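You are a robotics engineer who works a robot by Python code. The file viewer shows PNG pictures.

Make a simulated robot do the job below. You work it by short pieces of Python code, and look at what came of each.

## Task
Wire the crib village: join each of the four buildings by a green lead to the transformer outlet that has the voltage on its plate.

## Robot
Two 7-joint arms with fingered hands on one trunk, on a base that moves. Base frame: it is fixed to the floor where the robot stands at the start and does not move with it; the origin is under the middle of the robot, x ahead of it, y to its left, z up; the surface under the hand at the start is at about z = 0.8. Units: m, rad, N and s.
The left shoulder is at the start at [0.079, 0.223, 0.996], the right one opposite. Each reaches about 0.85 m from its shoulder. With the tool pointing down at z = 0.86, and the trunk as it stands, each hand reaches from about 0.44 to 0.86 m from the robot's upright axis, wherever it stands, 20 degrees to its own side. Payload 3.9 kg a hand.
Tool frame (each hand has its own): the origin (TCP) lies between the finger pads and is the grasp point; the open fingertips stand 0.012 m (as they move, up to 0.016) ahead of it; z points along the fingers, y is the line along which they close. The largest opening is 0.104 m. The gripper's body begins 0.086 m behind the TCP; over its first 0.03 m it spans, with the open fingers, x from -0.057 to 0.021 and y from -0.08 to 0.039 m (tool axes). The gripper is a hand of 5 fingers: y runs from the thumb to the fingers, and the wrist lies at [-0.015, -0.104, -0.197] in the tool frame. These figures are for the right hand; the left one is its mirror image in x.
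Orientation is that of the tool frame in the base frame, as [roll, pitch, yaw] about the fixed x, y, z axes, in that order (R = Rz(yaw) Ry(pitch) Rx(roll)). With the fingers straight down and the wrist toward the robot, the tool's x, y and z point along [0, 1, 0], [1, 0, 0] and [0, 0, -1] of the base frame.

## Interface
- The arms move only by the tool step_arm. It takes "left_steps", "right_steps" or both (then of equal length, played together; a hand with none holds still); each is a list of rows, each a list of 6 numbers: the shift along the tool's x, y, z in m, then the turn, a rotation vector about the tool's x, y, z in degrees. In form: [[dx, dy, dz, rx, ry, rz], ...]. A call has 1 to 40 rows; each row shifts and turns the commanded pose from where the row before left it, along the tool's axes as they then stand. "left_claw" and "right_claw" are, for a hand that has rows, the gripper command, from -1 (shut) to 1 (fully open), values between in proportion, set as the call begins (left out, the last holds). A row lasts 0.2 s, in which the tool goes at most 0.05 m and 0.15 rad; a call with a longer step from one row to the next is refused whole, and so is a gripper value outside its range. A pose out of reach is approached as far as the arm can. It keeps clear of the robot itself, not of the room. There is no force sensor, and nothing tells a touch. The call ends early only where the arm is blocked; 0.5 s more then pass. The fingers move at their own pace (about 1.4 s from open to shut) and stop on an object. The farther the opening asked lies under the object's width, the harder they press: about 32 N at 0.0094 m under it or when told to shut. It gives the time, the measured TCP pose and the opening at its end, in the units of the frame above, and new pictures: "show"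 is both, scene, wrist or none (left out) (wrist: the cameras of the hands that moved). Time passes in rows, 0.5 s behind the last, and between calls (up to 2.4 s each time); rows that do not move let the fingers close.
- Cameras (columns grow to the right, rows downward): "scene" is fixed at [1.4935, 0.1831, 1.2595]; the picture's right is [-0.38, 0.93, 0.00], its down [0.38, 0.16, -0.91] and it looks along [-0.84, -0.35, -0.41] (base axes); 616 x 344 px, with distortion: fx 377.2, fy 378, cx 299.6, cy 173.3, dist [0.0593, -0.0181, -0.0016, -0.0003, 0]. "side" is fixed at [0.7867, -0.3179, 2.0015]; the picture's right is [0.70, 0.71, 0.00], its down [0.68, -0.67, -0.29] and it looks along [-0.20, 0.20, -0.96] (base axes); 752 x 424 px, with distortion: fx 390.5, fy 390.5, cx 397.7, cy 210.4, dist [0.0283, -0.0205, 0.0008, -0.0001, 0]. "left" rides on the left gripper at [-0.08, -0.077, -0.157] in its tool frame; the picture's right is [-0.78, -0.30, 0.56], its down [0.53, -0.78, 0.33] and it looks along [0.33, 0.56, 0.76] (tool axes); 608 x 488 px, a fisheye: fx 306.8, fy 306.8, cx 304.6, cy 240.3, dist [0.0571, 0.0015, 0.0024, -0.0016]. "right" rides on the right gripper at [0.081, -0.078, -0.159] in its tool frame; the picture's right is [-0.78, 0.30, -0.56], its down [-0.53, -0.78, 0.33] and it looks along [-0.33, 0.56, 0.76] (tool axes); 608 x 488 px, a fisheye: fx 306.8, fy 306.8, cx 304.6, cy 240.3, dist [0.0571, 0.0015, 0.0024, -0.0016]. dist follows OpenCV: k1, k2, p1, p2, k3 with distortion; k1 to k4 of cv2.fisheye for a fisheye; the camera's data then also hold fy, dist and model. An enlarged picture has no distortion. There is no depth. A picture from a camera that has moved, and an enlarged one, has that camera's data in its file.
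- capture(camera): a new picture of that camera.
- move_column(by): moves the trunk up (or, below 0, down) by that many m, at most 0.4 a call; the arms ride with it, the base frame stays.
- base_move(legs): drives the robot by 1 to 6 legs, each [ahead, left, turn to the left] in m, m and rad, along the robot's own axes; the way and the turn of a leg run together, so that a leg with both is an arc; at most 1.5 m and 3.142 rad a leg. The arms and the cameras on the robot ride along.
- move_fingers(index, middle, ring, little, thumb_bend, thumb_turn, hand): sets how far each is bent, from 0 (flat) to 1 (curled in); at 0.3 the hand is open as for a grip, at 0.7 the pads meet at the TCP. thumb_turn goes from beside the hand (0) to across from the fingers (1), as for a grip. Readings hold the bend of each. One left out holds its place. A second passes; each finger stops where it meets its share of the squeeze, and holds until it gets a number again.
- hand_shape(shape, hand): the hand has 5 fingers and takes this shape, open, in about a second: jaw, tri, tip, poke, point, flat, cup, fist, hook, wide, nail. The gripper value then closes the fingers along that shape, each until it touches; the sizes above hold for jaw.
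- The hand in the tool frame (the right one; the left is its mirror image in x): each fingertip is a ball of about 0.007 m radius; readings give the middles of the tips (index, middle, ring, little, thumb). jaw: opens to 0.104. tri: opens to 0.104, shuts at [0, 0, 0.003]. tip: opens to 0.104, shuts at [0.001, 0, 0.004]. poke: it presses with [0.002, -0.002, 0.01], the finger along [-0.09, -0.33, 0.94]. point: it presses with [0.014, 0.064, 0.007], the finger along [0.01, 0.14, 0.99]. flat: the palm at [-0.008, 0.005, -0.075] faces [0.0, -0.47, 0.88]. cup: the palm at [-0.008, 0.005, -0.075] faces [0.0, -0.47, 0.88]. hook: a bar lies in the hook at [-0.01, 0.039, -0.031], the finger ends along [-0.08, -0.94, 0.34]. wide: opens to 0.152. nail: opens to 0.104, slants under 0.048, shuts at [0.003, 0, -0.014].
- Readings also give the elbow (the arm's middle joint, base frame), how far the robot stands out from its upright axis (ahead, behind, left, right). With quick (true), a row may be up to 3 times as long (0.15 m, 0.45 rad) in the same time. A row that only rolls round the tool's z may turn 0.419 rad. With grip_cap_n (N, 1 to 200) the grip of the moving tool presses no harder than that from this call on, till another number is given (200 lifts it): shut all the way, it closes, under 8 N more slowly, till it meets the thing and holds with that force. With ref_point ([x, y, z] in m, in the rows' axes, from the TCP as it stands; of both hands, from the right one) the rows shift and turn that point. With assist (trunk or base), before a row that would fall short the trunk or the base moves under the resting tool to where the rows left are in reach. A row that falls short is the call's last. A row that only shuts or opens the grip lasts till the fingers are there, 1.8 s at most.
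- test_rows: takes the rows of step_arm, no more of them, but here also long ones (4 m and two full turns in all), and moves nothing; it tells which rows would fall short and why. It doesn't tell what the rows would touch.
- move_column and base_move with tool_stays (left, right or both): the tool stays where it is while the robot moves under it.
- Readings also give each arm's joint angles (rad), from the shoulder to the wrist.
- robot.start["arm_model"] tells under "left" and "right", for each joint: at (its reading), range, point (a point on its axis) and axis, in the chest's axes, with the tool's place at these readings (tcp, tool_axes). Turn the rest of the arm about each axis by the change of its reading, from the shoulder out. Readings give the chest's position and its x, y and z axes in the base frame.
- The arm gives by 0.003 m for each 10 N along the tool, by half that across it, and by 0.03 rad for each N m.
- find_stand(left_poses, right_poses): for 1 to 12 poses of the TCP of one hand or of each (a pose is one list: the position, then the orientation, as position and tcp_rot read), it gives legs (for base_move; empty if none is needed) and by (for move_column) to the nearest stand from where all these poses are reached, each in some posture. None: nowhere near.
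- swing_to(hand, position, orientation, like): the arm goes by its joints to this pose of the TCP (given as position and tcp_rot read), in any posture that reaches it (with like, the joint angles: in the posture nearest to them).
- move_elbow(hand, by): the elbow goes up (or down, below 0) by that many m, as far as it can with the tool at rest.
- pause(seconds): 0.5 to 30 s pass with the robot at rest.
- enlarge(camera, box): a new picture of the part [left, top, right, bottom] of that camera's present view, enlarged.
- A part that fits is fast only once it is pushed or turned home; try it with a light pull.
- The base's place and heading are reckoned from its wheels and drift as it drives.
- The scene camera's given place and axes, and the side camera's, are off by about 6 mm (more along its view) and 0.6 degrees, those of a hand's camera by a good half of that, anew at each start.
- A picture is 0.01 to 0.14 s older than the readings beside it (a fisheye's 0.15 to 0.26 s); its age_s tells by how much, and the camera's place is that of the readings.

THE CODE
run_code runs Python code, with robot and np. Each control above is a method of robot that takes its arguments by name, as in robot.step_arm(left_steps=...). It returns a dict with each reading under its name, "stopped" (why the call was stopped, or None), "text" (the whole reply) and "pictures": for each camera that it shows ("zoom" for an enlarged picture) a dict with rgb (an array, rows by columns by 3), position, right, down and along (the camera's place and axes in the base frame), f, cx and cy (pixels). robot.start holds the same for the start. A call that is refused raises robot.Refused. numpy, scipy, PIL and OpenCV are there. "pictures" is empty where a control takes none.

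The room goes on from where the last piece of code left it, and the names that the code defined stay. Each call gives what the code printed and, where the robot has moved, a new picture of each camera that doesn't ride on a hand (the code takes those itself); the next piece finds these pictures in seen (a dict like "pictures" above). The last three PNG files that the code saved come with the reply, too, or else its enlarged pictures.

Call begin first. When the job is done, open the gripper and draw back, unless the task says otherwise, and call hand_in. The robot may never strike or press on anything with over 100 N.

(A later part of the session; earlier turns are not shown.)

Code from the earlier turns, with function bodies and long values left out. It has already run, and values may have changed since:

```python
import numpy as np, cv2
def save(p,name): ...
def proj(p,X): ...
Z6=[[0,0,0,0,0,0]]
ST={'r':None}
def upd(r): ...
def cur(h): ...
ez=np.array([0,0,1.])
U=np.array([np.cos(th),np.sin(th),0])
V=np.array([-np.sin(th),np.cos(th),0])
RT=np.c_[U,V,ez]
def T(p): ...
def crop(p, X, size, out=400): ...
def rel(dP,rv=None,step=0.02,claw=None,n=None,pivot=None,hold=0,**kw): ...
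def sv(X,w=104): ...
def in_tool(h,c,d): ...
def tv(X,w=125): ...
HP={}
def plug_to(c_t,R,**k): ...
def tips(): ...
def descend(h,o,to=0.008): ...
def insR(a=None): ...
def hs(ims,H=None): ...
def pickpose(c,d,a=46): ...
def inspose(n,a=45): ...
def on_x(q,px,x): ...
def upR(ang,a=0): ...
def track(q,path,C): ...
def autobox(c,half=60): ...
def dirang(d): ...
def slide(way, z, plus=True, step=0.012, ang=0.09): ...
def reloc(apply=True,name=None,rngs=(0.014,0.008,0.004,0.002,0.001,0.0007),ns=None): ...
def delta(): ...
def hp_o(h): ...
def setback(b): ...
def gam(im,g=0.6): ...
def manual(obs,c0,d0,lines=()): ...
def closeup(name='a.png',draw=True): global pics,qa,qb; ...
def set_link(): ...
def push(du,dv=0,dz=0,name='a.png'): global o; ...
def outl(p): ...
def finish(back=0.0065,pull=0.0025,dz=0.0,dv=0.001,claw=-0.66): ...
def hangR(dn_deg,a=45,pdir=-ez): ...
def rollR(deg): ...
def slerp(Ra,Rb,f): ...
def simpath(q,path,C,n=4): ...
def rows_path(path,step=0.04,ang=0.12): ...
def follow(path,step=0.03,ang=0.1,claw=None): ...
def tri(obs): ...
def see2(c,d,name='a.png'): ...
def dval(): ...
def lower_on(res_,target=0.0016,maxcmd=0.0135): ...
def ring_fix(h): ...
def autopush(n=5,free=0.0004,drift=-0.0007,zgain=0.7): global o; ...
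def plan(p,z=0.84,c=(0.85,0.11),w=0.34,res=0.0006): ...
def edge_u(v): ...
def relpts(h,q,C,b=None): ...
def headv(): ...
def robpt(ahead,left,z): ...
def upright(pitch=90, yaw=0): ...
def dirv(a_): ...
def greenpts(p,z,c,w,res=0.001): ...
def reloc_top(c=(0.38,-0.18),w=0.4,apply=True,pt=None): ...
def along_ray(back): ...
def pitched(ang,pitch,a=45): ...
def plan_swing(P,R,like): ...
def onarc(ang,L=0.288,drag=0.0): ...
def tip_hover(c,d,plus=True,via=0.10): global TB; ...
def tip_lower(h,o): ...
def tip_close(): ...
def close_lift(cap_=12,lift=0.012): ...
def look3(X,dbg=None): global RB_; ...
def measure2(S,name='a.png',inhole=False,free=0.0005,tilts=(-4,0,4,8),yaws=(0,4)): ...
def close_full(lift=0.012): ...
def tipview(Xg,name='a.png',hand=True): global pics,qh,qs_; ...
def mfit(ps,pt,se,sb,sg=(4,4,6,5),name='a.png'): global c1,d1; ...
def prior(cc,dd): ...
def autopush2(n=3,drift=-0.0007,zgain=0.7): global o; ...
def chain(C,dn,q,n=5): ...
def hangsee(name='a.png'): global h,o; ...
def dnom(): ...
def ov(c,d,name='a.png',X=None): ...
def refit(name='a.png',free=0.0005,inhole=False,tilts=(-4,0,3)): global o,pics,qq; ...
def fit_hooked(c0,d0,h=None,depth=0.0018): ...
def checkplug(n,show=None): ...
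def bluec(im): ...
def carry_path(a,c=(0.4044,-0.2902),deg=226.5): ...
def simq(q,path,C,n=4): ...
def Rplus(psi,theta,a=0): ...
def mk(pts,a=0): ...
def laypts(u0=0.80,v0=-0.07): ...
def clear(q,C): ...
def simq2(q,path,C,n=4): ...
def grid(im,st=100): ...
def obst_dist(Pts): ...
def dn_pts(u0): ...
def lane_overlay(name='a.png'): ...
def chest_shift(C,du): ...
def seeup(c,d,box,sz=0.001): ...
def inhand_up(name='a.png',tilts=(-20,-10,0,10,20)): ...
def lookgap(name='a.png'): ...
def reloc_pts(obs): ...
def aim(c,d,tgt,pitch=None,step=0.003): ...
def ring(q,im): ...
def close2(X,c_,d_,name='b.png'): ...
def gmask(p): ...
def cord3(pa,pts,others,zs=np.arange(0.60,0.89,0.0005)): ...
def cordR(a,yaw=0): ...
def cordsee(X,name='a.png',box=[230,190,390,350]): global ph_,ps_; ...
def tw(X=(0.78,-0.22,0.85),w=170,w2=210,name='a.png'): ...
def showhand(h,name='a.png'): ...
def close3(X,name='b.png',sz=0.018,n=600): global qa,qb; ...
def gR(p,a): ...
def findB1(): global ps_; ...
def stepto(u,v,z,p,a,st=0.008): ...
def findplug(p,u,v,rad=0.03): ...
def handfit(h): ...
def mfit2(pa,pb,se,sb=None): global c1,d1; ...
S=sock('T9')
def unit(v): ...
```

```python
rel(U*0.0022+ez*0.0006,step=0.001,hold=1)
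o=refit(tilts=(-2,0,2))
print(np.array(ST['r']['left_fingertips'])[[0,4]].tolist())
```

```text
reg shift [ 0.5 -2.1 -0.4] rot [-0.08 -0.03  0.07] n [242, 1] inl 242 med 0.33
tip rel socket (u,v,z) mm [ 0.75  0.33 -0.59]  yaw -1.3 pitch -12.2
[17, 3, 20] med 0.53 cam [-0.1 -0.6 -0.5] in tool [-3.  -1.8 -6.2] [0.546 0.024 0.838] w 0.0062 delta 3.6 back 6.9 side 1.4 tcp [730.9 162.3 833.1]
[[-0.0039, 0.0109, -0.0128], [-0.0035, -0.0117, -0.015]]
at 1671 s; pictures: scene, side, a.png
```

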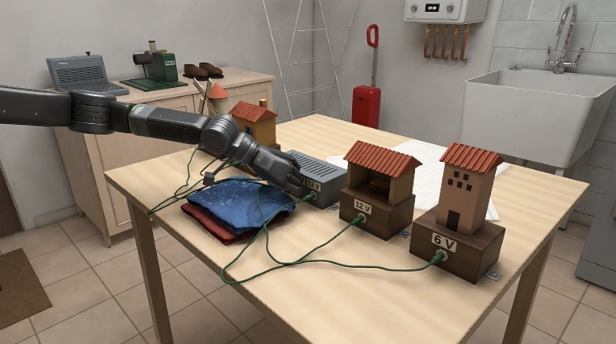

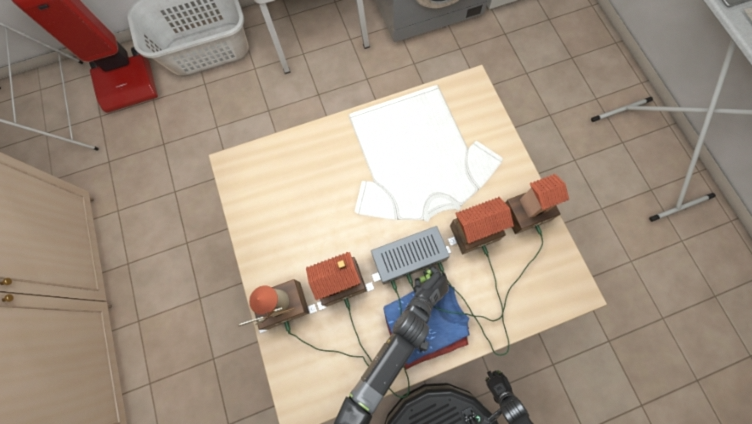

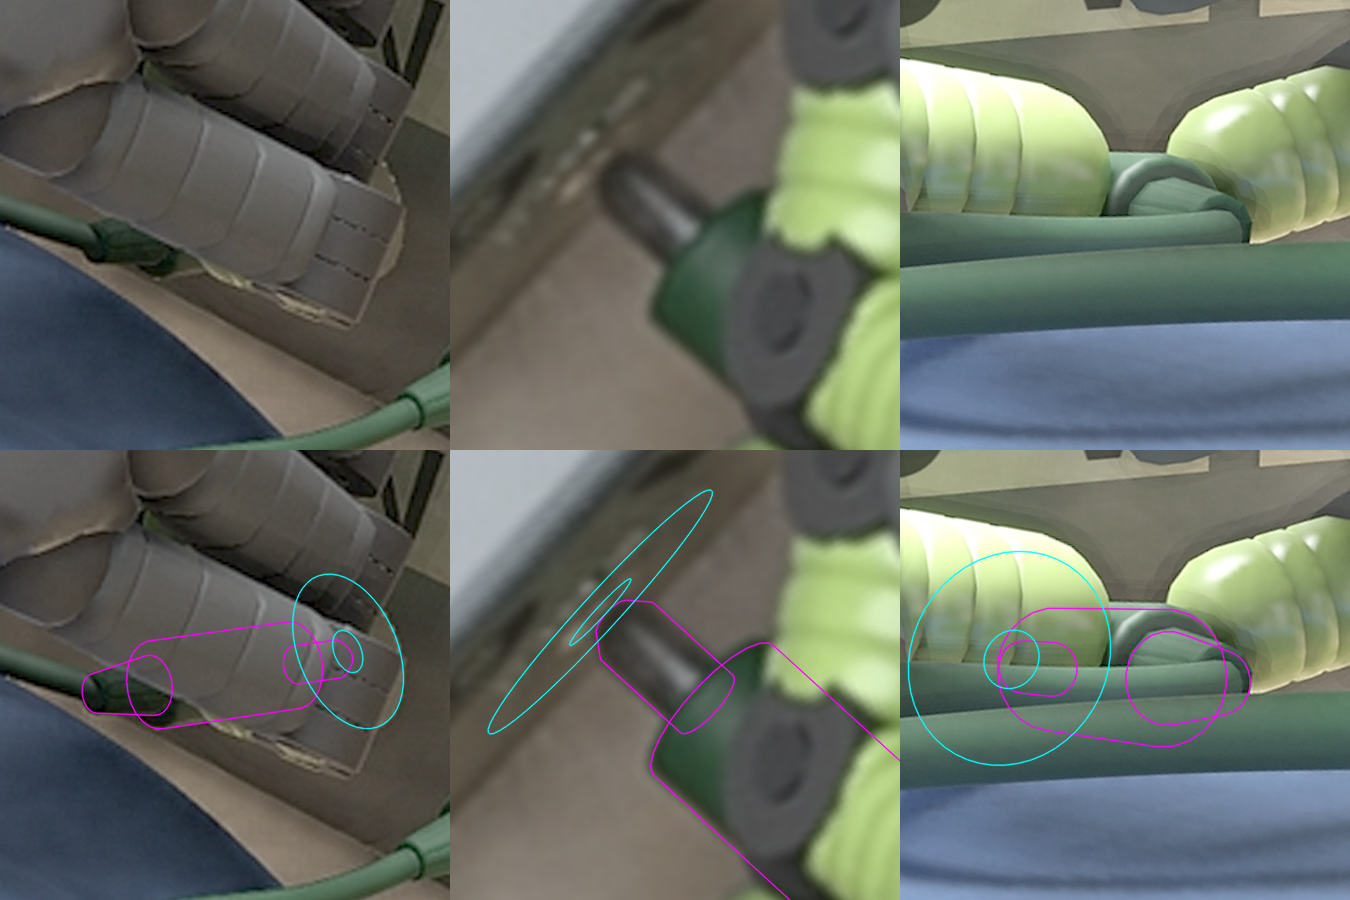

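```python
rel(-U*0.0028-ez*0.0004,step=0.001,hold=1)
o=refit(tilts=(-2,0,2),name=None)
rel(-U*0.0005-ez*0.002,step=0.0007,hold=1)
o=refit(tilts=(0,3,6),inhole=True)
print(np.array(ST['r']['left_fingertips'])[[0,4]].tolist()); close3(S+U*0.004)
```

```text
reg shift [ 2.2 -1.9  0.6] rot [-0.11 -0.01  0.02] n [241, 2] inl 240 med 0.34
tip rel socket (u,v,z) mm [-1.12  0.52 -2.77]  yaw -1.8 pitch -16.0
[14, 2, 22] med 0.52 cam [ 0.1 -0.1 -0.5] in tool [-2.5 -2.2 -4.5] [0.489 0.029 0.872] w 0.0064 delta 3.5 back 8.7 side 1.8 tcp [729.9 162.1 833.2]
reg shift [ 2.2 -1.4 -0.1] rot [-0.03 -0.02  0.01] n [220, 0] inl 214 med 0.35
tip rel socket (u,v,z) mm [-1.79  0.15 -0.59]  yaw -0.4 pitch -7.8
[13, 3, 19] med 0.45 cam [-0.1 -0.3  0.1] in tool [-2.6 -2.2 -5.6] [0.609 0.007 0.793] w 0.0061 delta 4.4 back 7.4 side 0.4 tcp [729.3 162.5 831. ]
[[-0.0037, 0.008, -0.0133], [-0.0035, -0.0117, -0.015]]
at 1673 s; pictures: scene, side, a.png, b.png
```

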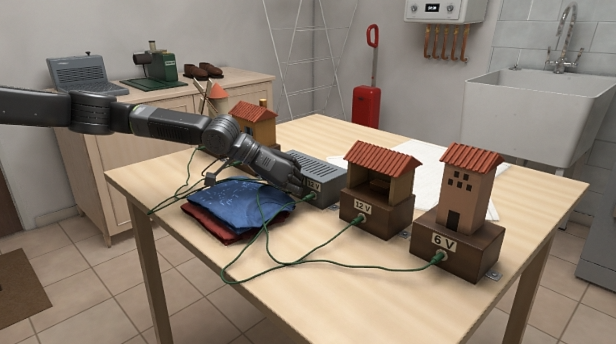

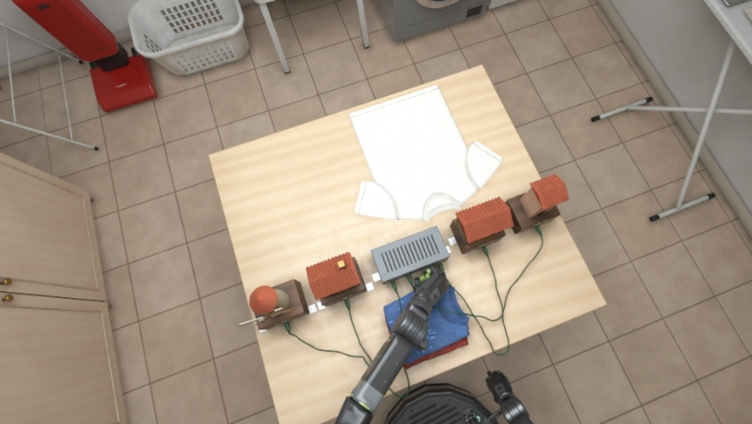

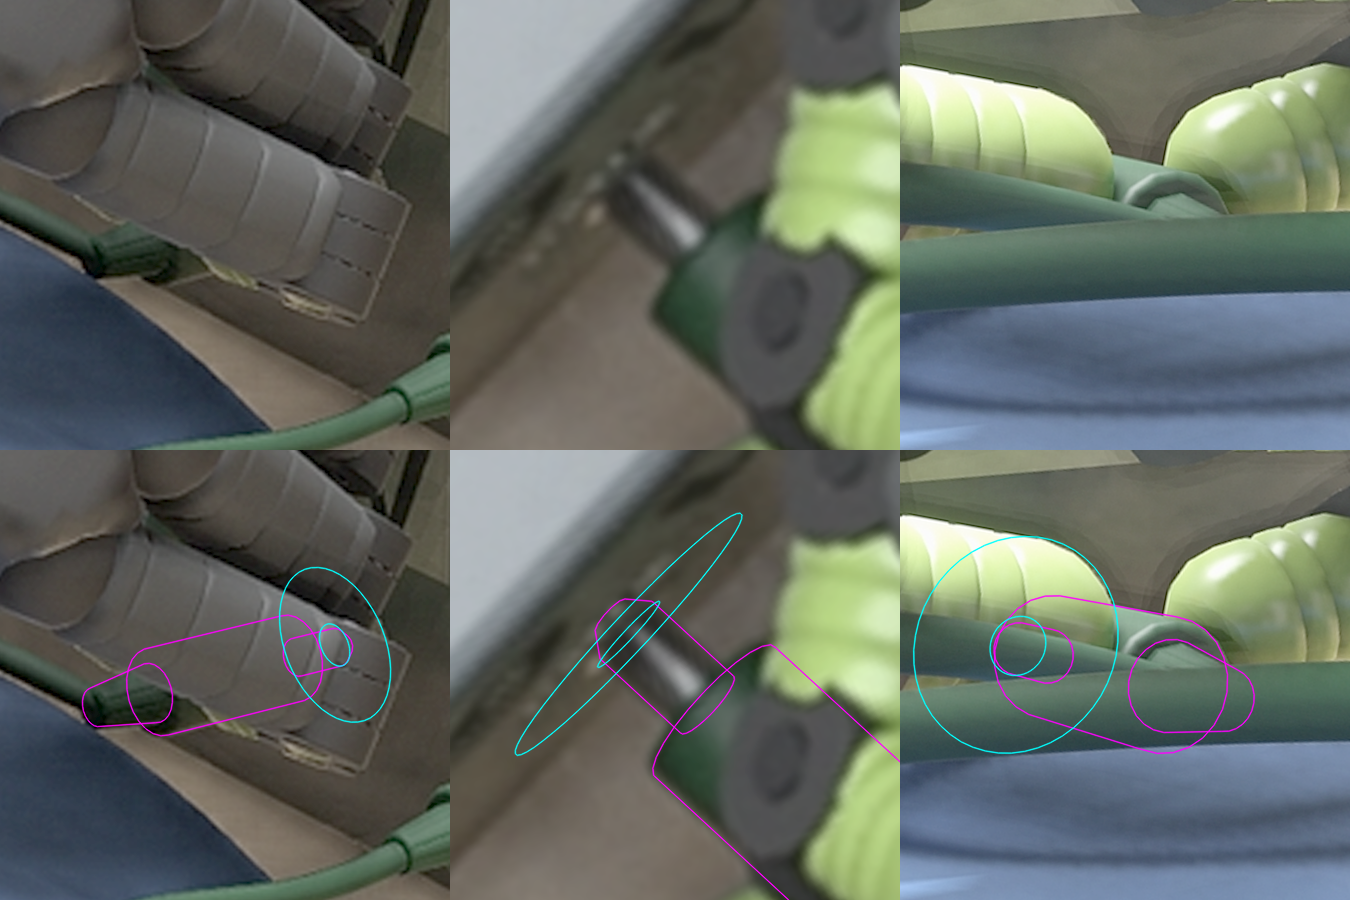

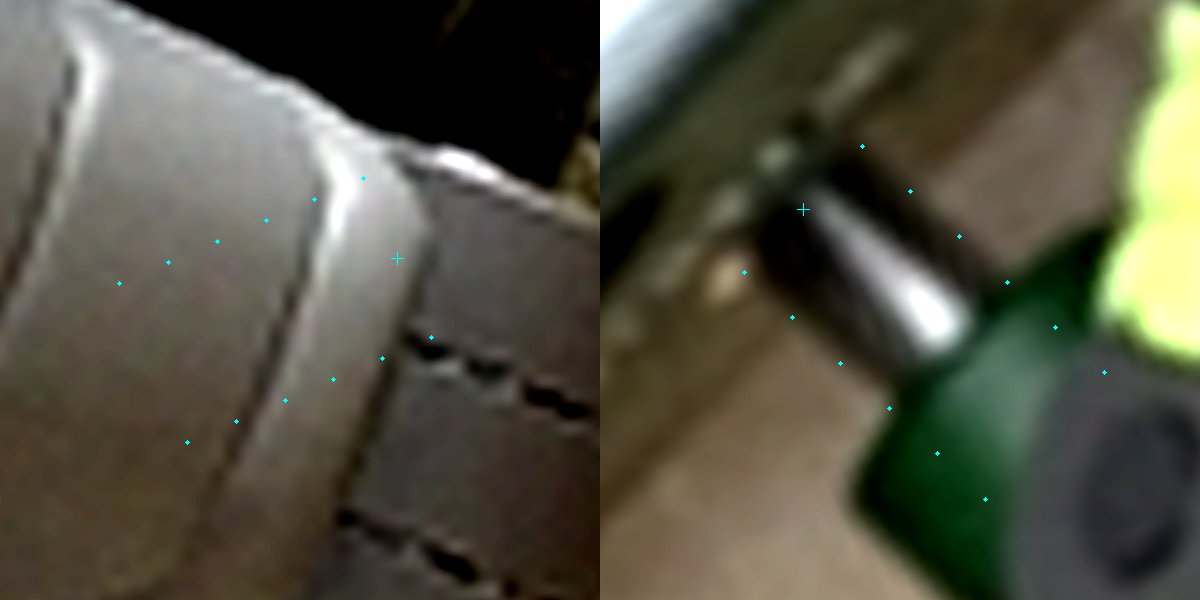

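```python
rel(-U*0.0012-ez*0.0022,step=0.0007,hold=1)
o=refit(tilts=(0,3,6),inhole=True)
print(np.array(ST['r']['left_fingertips'])[[0,4]].tolist()); close3(S+U*0.004)
```

```text
reg shift [ 1.5 -0.7  0.1] rot [-0.01 -0.02  0.04] n [232, 0] inl 232 med 0.32
tip rel socket (u,v,z) mm [-2.39  0.22 -0.42]  yaw -1.5 pitch -1.3
[12, 2, 17] med 0.28 cam [-0.2 -0.5 -0.1] in tool [-3.1 -1.9 -6.1] [0.695 0.026 0.719] w 0.006 delta 5.6 back 5.5 side 0.2 tcp [728.3 162.  828.8]
[[-0.0024, 0.0084, -0.0131], [-0.0035, -0.0117, -0.015]]
at 1674 s; pictures: scene, side, a.png, b.png
```

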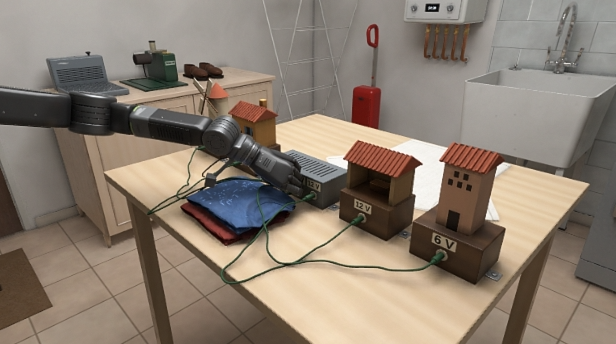

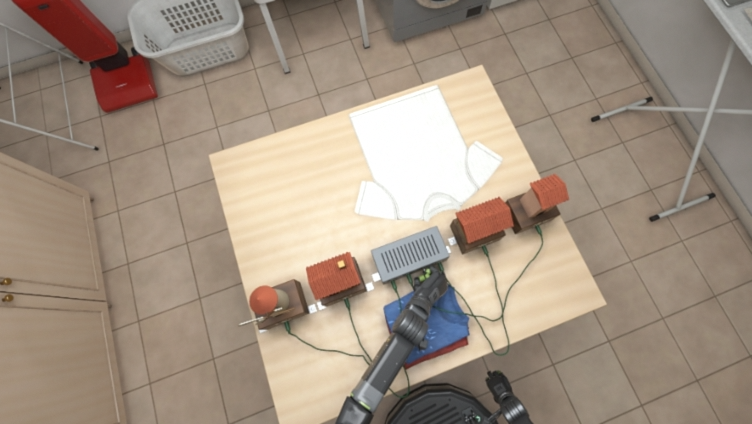

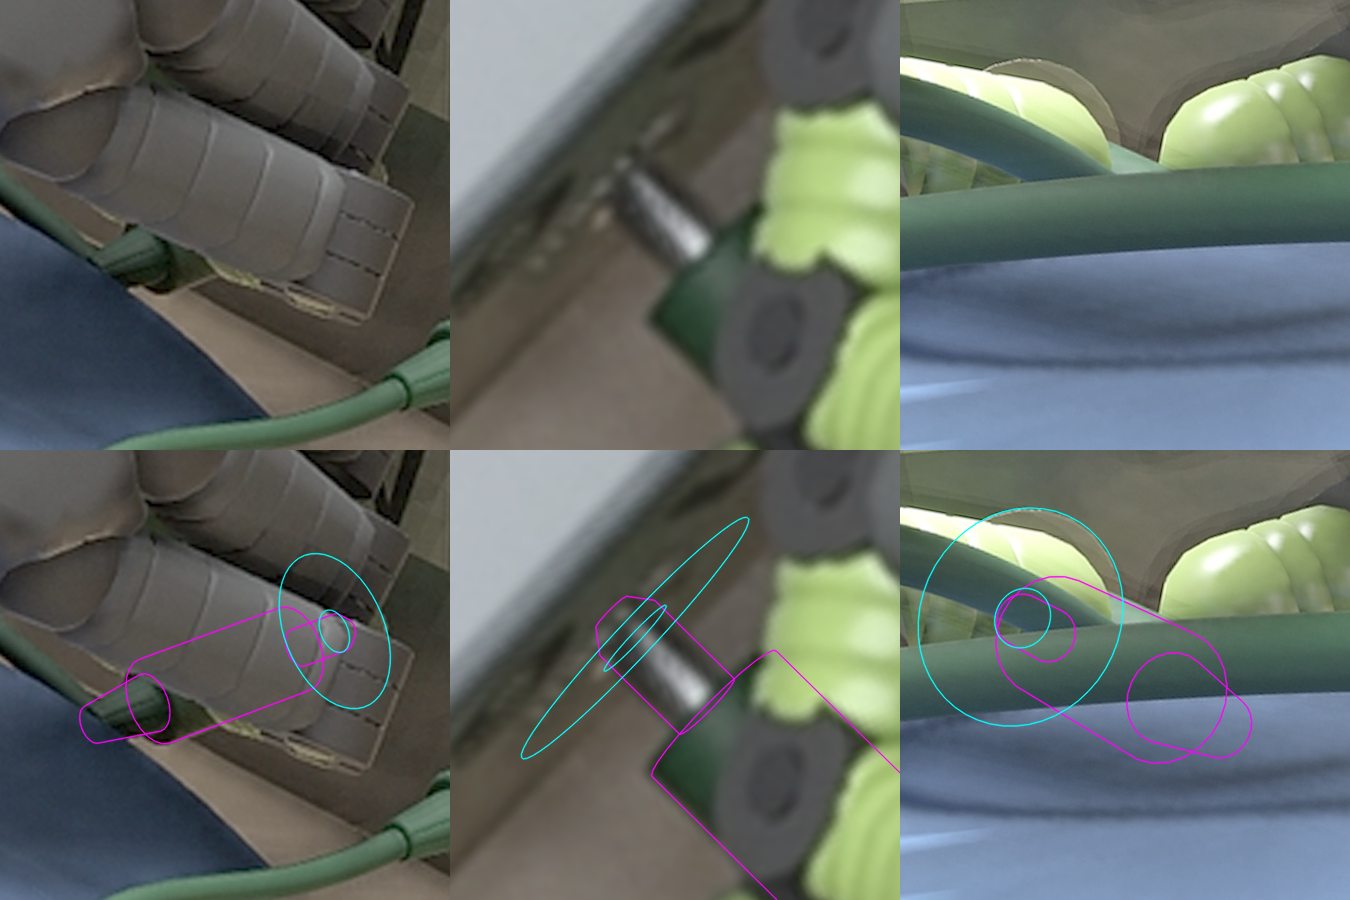

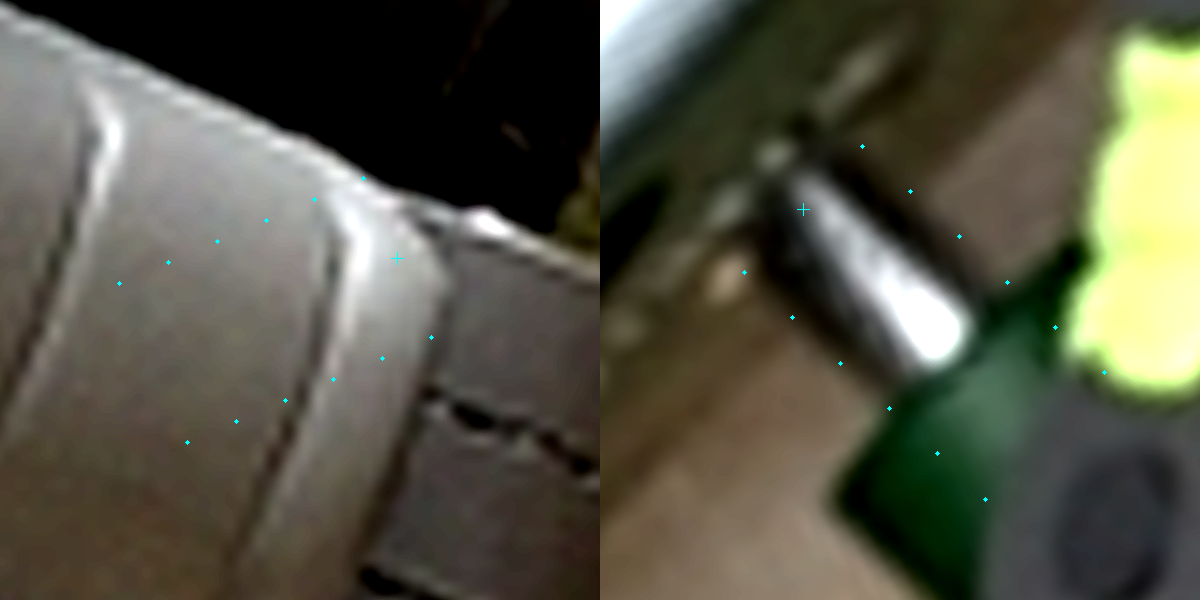

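```python
Pt,Rt=cur('left'); print('tool y in table',Rt[:,1]@RT)
r=rel(-V*0.0012,step=0.0006,claw=-0.72,hold=2)
print(ST['r']['left_grip_width'],np.array(ST['r']['left_fingertips'])[[0,4]].tolist())
o=refit(tilts=(-8,-4,0,3),inhole=True)
close3(S+U*0.004)
```

```text
tool y in table [0.0001 1.     0.004 ]
0.0147 [[-0.0033, 0.015, -0.0126], [-0.0017, -0.0149, -0.0154]]
reg shift [ 1.1 -0.6  0.5] rot [-0.05 -0.    0.03] n [227, 0] inl 223 med 0.34
tip rel socket (u,v,z) mm [-3.12  0.34 -0.17]  yaw -1.1 pitch -3.4
[15, 4, 8] med 0.28 cam [ 0.2  0.4 -0.1] in tool [-1.6 -1.2 -6.9] [0.668 0.019 0.744] w 0.0147 delta 4.0 back 5.9 side 1.3 tcp [727.7 160.8 828.2]
at 1676 s; pictures: scene, side, a.png, b.png
```

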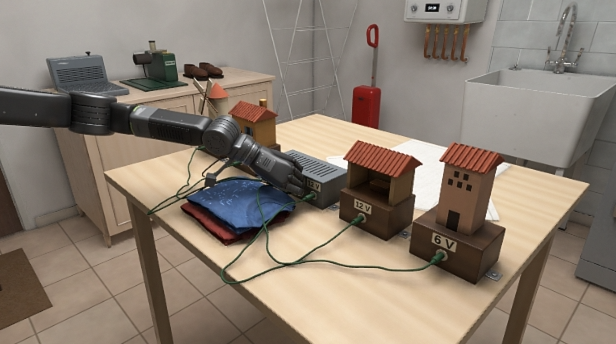

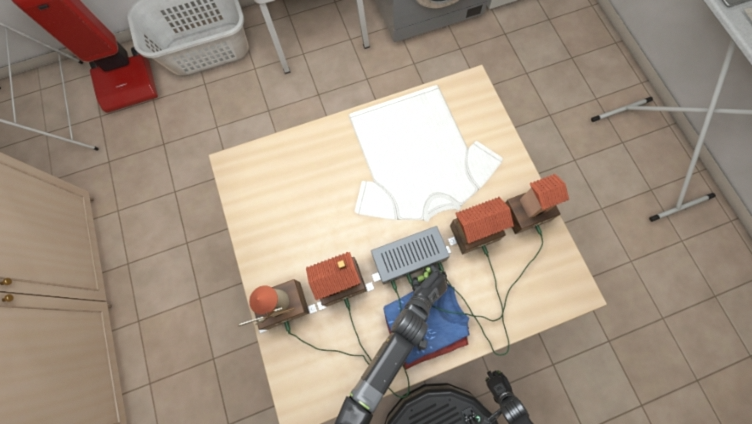

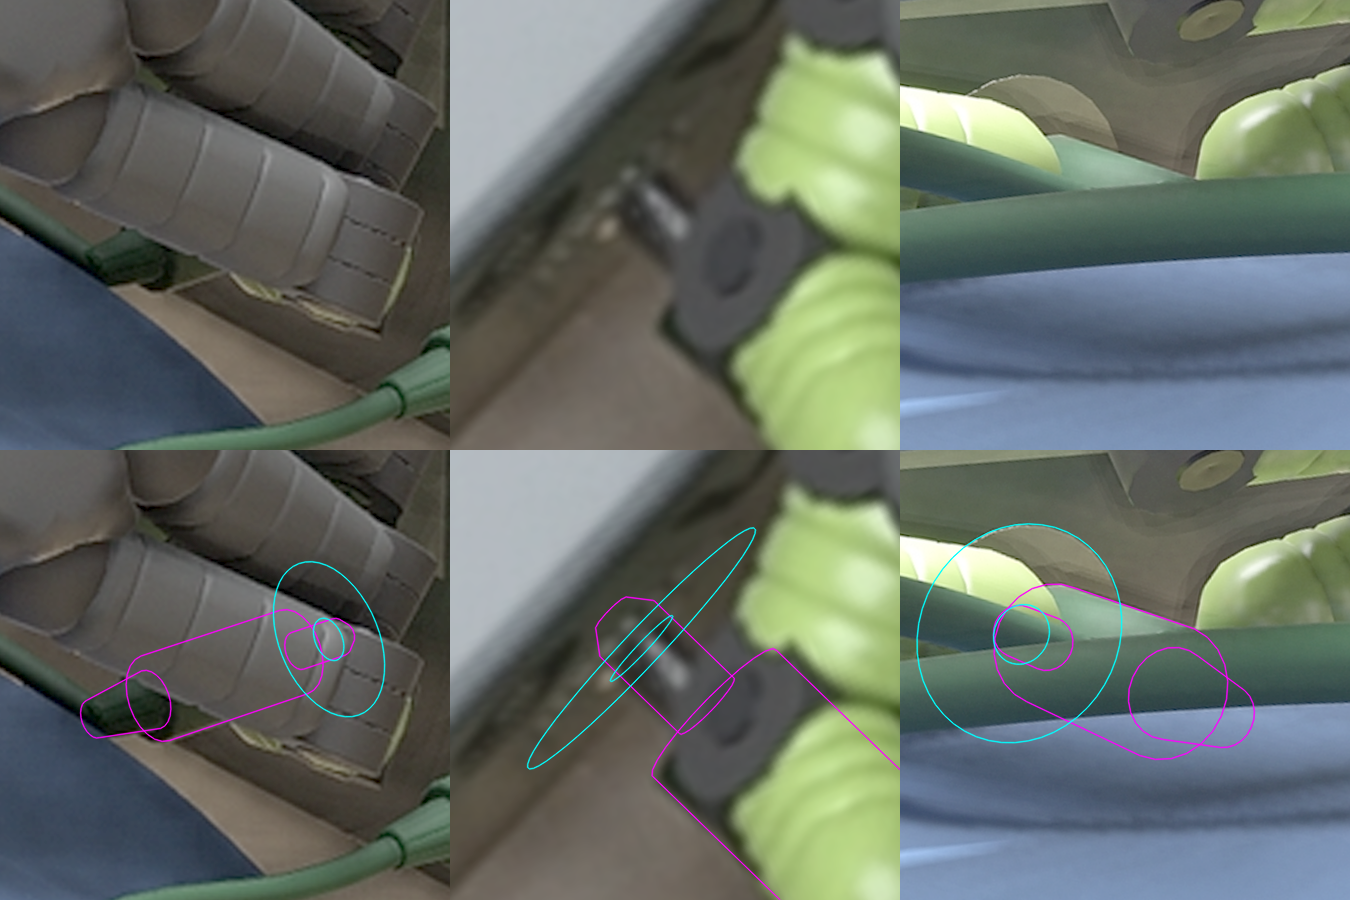

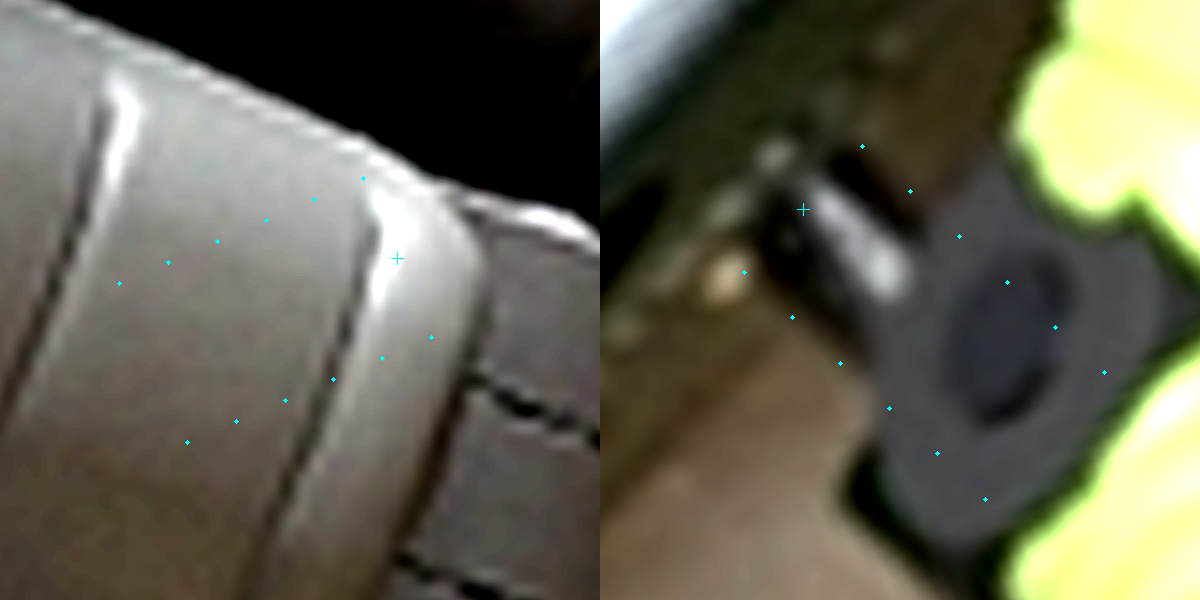

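```python
r=rel(U*0.0025-V*0.0006-ez*0.0036,step=0.001,hold=2)
print(ST['r']['left_grip_width'],np.array(ST['r']['left_fingertips'])[[0,4]].tolist())
cprev,dprev=o['c'].copy(),o['d'].copy()
pics=look3(S+U*0.02); HP['c'],HP['d']=in_tool(pics[0],cprev,dprev); print(delta(),(T(pics[0]['tool'][0])*1000).round(1))
qq=ov(cprev,dprev,'a.png')
save(hs([sv(S+U*0.07+ez*0.02,160),tv(S+U*0.05,120)],500),'b.png')
```

```text
0.0147 [[-0.0033, 0.015, -0.0126], [-0.0017, -0.0149, -0.0154]]
reg shift [ 1.7 -1.8 -0.1] rot [-0.02 -0.02  0.01] n [208, 0] inl 204 med 0.33
delta 0.3 back 7.8 side 0.7 [730.  160.6 824.5]
at 1678 s; pictures: scene, side, a.png, b.png
```

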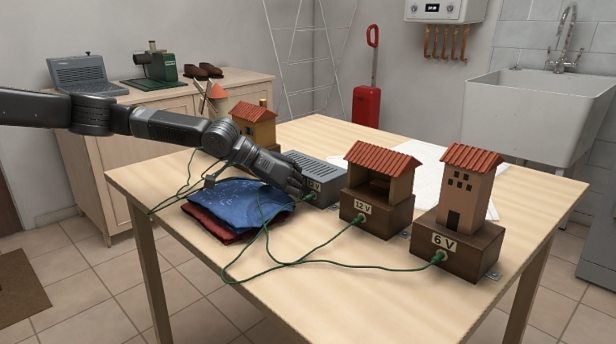

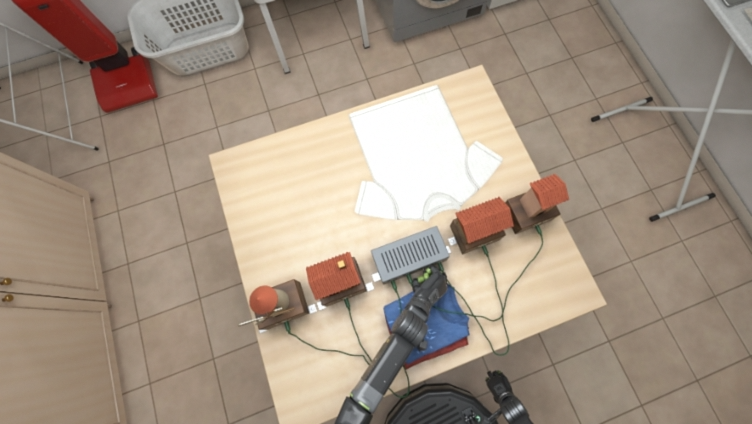

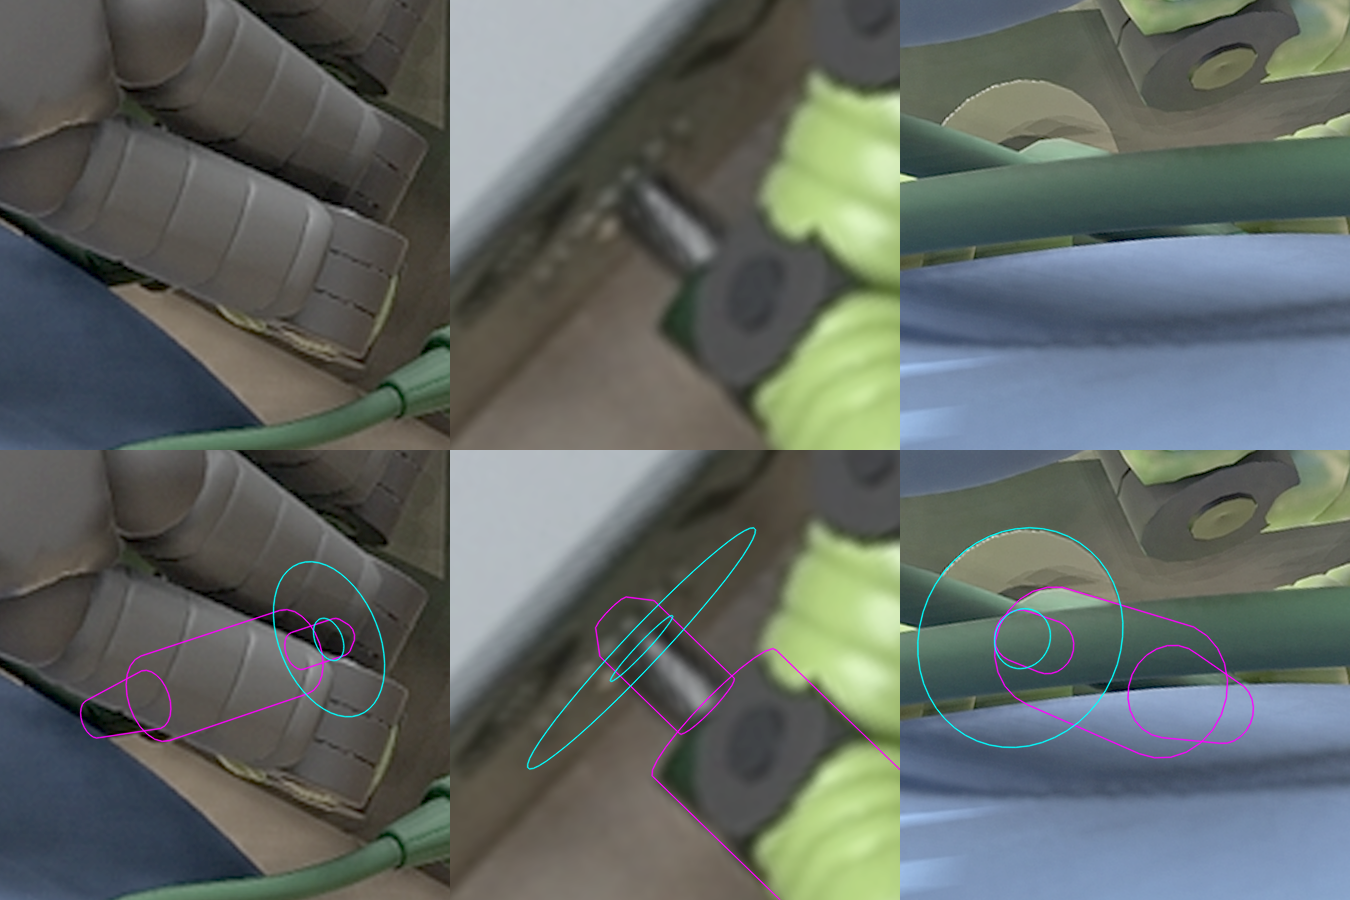

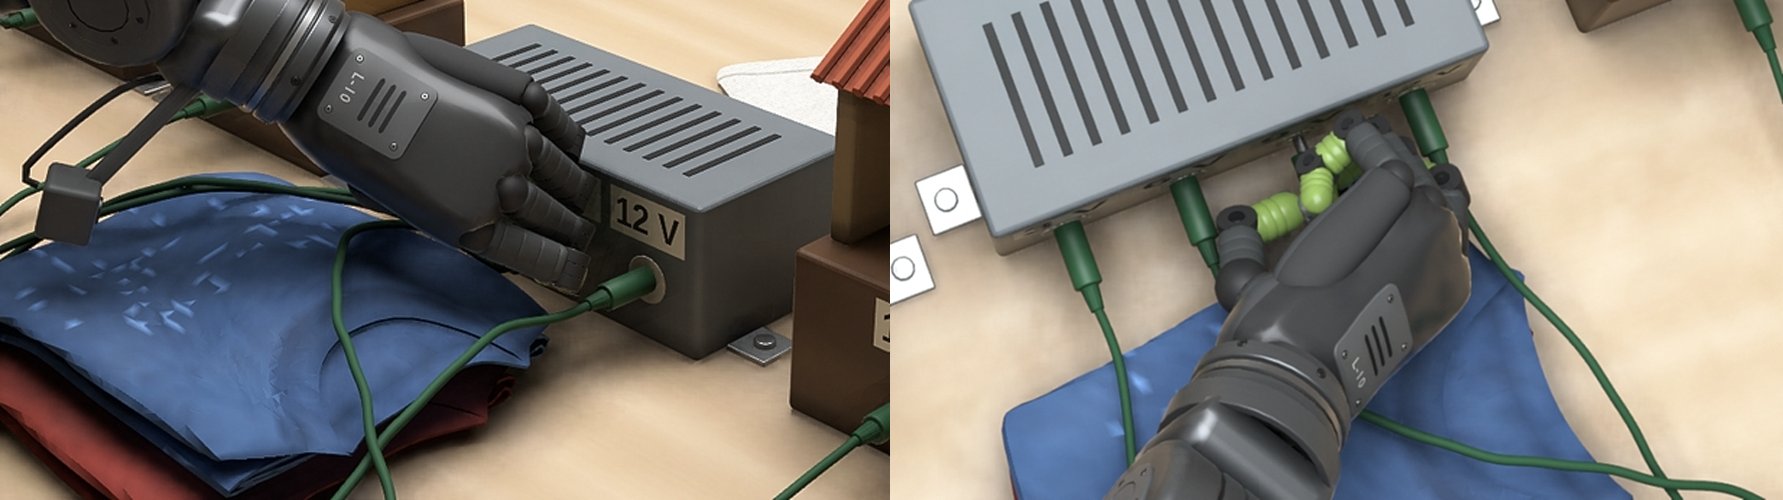

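```python
r=upd(robot.step_arm(left_steps=Z6,left_claw=-1,grip_cap_n=8)); r=upd(robot.pause(seconds=0.6)); print(r['left_grip_width'],np.array(r['left_fingertips'])[[0,4]].tolist())
rel(-U*0.001-ez*0.0006+V*0.0005,step=0.001,hold=0)
r=upd(robot.step_arm(left_steps=Z6,left_claw=-1,grip_cap_n=22)); print(r['left_grip_width'],np.array(r['left_fingertips'])[[0,4]].tolist())
rel(-U*0.003,step=0.001,hold=1)
def st():
    global pics
    pics=look3(S+U*0.02); r=ST['r']; print('w',r['left_grip_width'],np.array(r['left_fingertips'])[[0,4]].tolist(),'tcp',(T(pics[0]['tool'][0])*1000).round(1))
    ims=[]
    for p,X,sz in ((pics[1],S+U*0.025,0.07),(pics[2],S+U*0.008,0.03),(pics[0],S+U*0.02,0.05)):
        q=crop(p,X,sz,550); im=gam(q['rgb'],0.65).copy()
        if p is pics[2]:
            ax=proj(q,S+U*0.01)-proj(q,S); nn=np.array([-ax[1],ax[0]])/np.linalg.norm(ax); rr=0.0068*q['f']/((S-q['position'])@q['along'])
            for sg in (-1,1):
                for k in range(0,12,2): cv2.circle(im,tuple(np.round(proj(q,S+U*0.001*k)+sg*nn*rr).astype(int).tolist()),2,(0,255,255),-1)
        ims.append(im)
    save(np.hstack(ims),'a.png')
st()
```

```text
0.0075 [[-0.0039, 0.0098, -0.0131], [-0.003, -0.0122, -0.0161]]
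0.0076 [[-0.0026, 0.0101, -0.0129], [-0.003, -0.0122, -0.0161]]
reg shift [ 1.8 -1.6 -0.2] rot [-0.03 -0.03  0.02] n [197, 0] inl 195 med 0.34
w 0.0076 [[-0.0026, 0.0101, -0.0129], [-0.003, -0.0122, -0.0161]] tcp [728.4 161.8 824.2]
at 1682 s; pictures: scene, side, a.png
```

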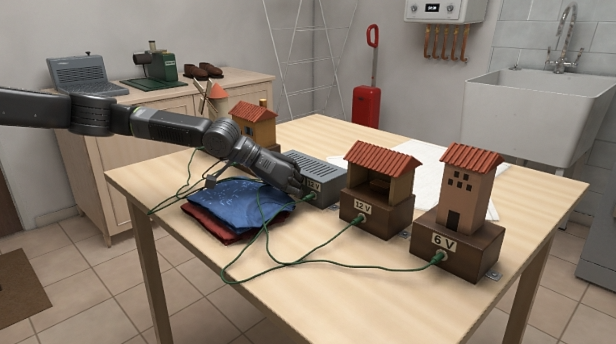

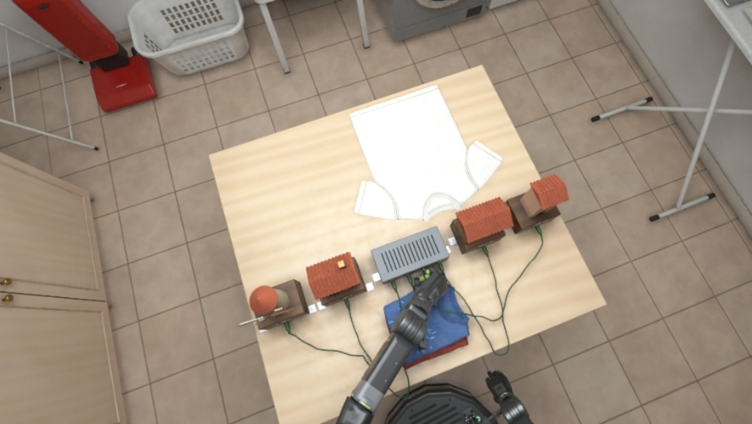

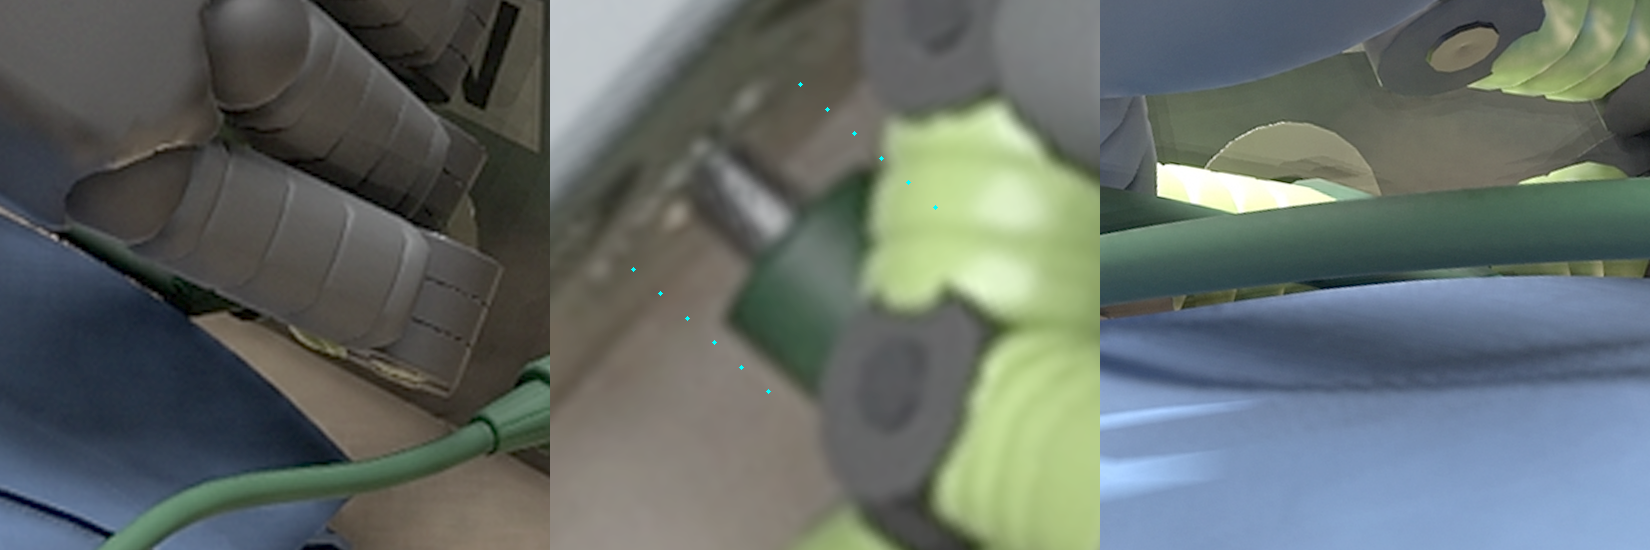

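```python
rel(-U*0.005-ez*0.0006,step=0.001,hold=1); st()
```

```text
reg shift [ 1.2 -0.9 -0.1] rot [ 0.01 -0.01  0.04] n [198, 0] inl 194 med 0.36
w 0.0076 [[-0.0026, 0.0098, -0.0144], [-0.0044, -0.0122, -0.0161]] tcp [725.  163.3 823.3]
at 1684 s; pictures: scene, side, a.png
```

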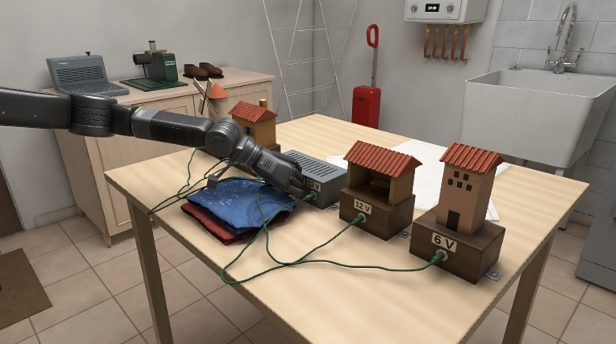

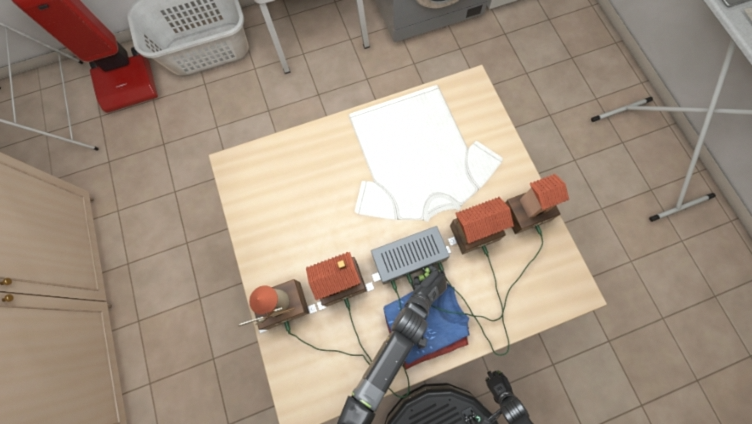

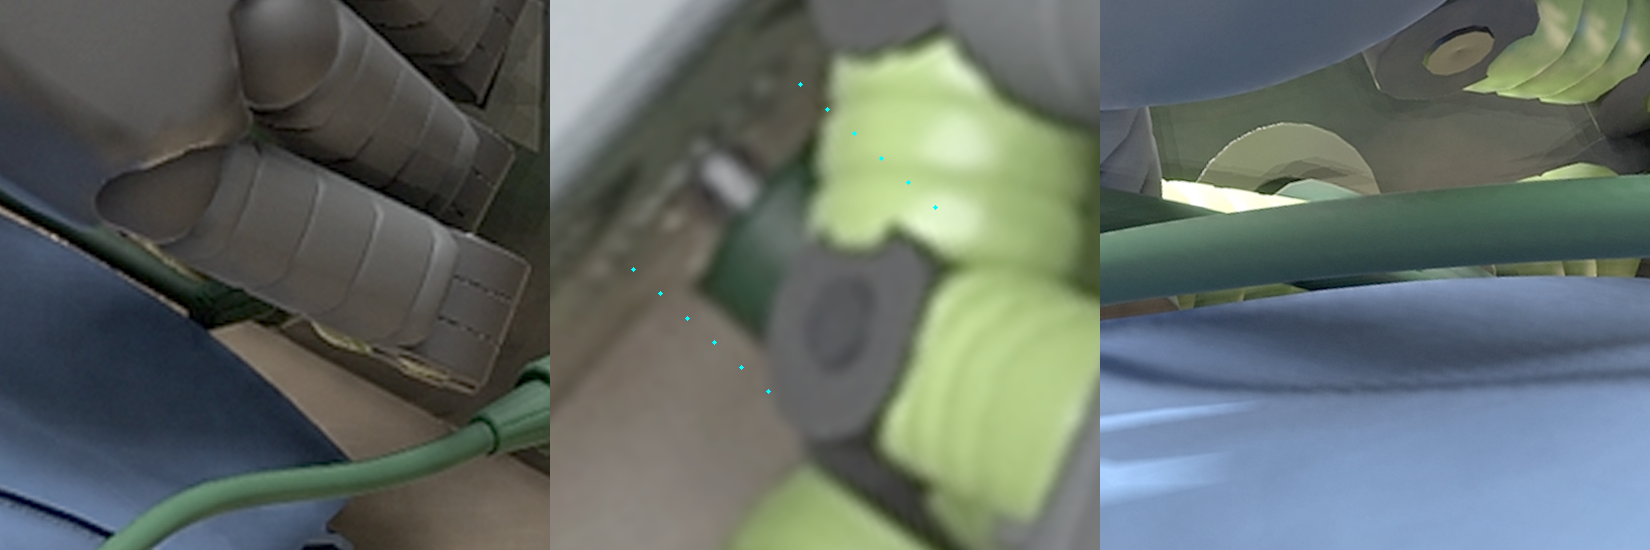

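```python
rel(-U*0.0045-V*0.0015,step=0.001,hold=1); st()
```

```text
reg shift [ 1.8 -1.5 -0.4] rot [-0.09 -0.02  0.02] n [193, 0] inl 186 med 0.39
w 0.0073 [[-0.0053, 0.0098, -0.0147], [-0.0028, -0.0117, -0.0159]] tcp [720.3 160.8 822.5]
at 1686 s; pictures: scene, side, a.png
```

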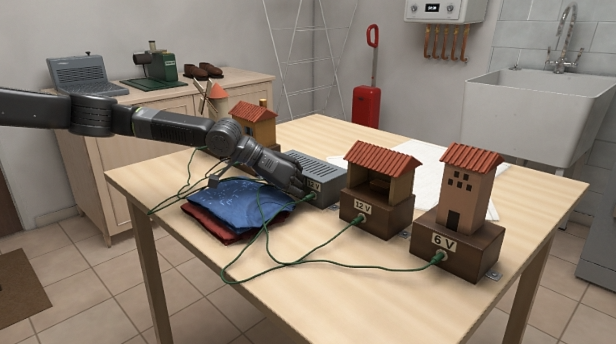

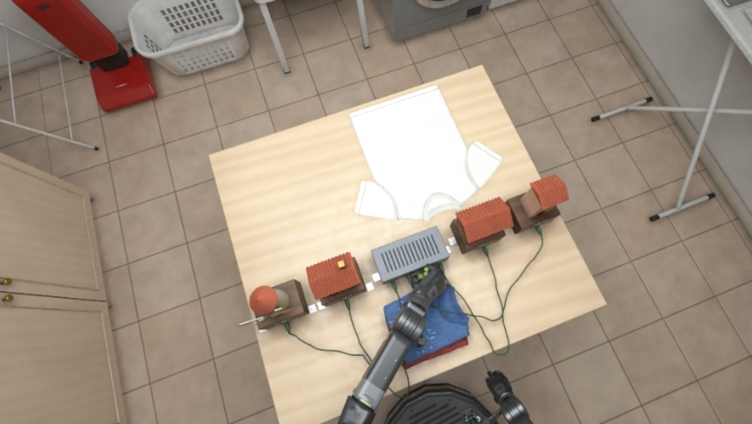

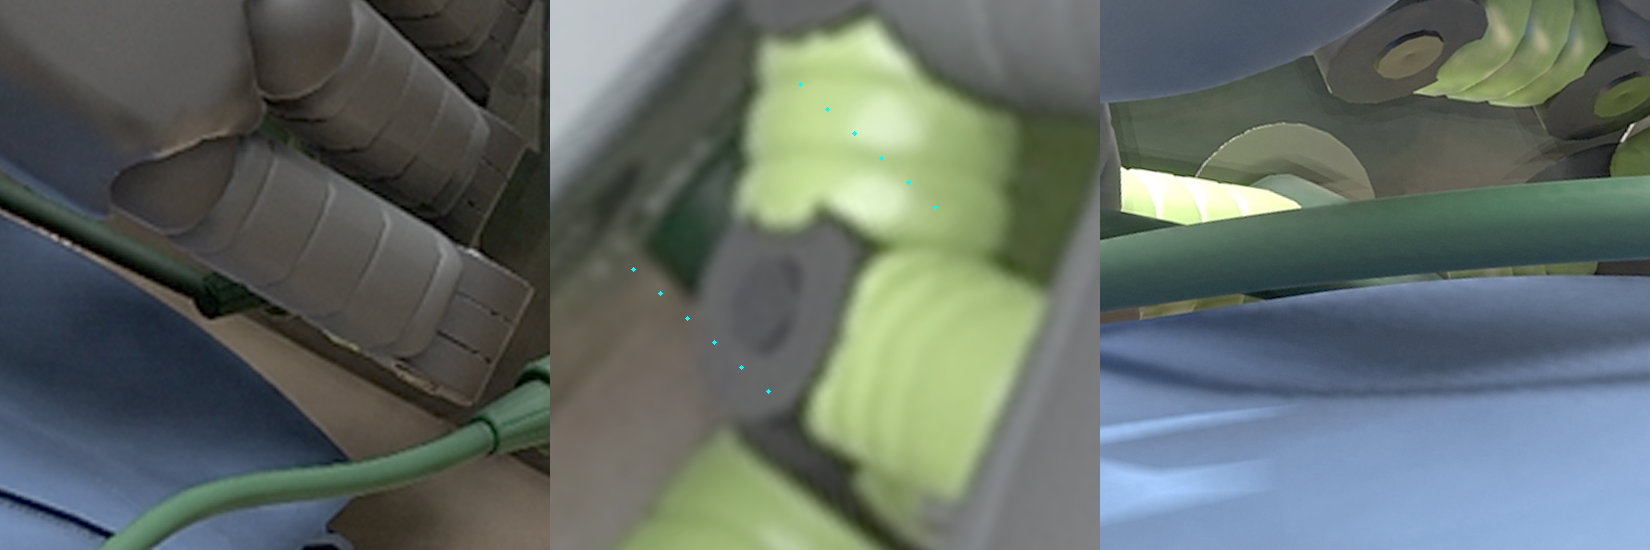

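```python
rel(-U*0.0015,step=0.001,hold=1); st()
from PIL import Image
a0=np.array(Image.open('a.png').convert('RGB'))[:, 550:1100]
rel(U*0.0055+V*0.0003+ez*0.0005,step=0.001,hold=1); st()
a1=np.array(Image.open('a.png').convert('RGB'))[:, 550:1100]
rel(U*0.002,step=0.001,hold=1); st()
a2=np.array(Image.open('a.png').convert('RGB'))[:, 550:1100]
save(np.hstack([a0,a1,a2]),'b.png')
```

```text
reg shift [ 1.8 -1.6 -0.3] rot [-0.08 -0.03  0.  ] n [191, 0] inl 188 med 0.35
w 0.0073 [[-0.0053, 0.0098, -0.0147], [-0.0028, -0.0117, -0.0159]] tcp [720.1 160.8 822.6]
reg shift [ 1.6 -1.  -0.1] rot [-0.06 -0.02  0.01] n [197, 0] inl 194 med 0.35
w 0.0065 [[-0.0053, 0.0098, -0.0147], [-0.0028, -0.0117, -0.0159]] tcp [720.6 160.5 822.7]
reg shift [ 1.6 -1.3 -0.4] rot [ 0.06 -0.03  0.02] n [199, 0] inl 193 med 0.37
w 0.0061 [[-0.0049, 0.0103, -0.0128], [-0.0016, -0.0108, -0.0154]] tcp [722.  160.3 822.3]
at 1689 s; pictures: scene, side, a.png, b.png
```

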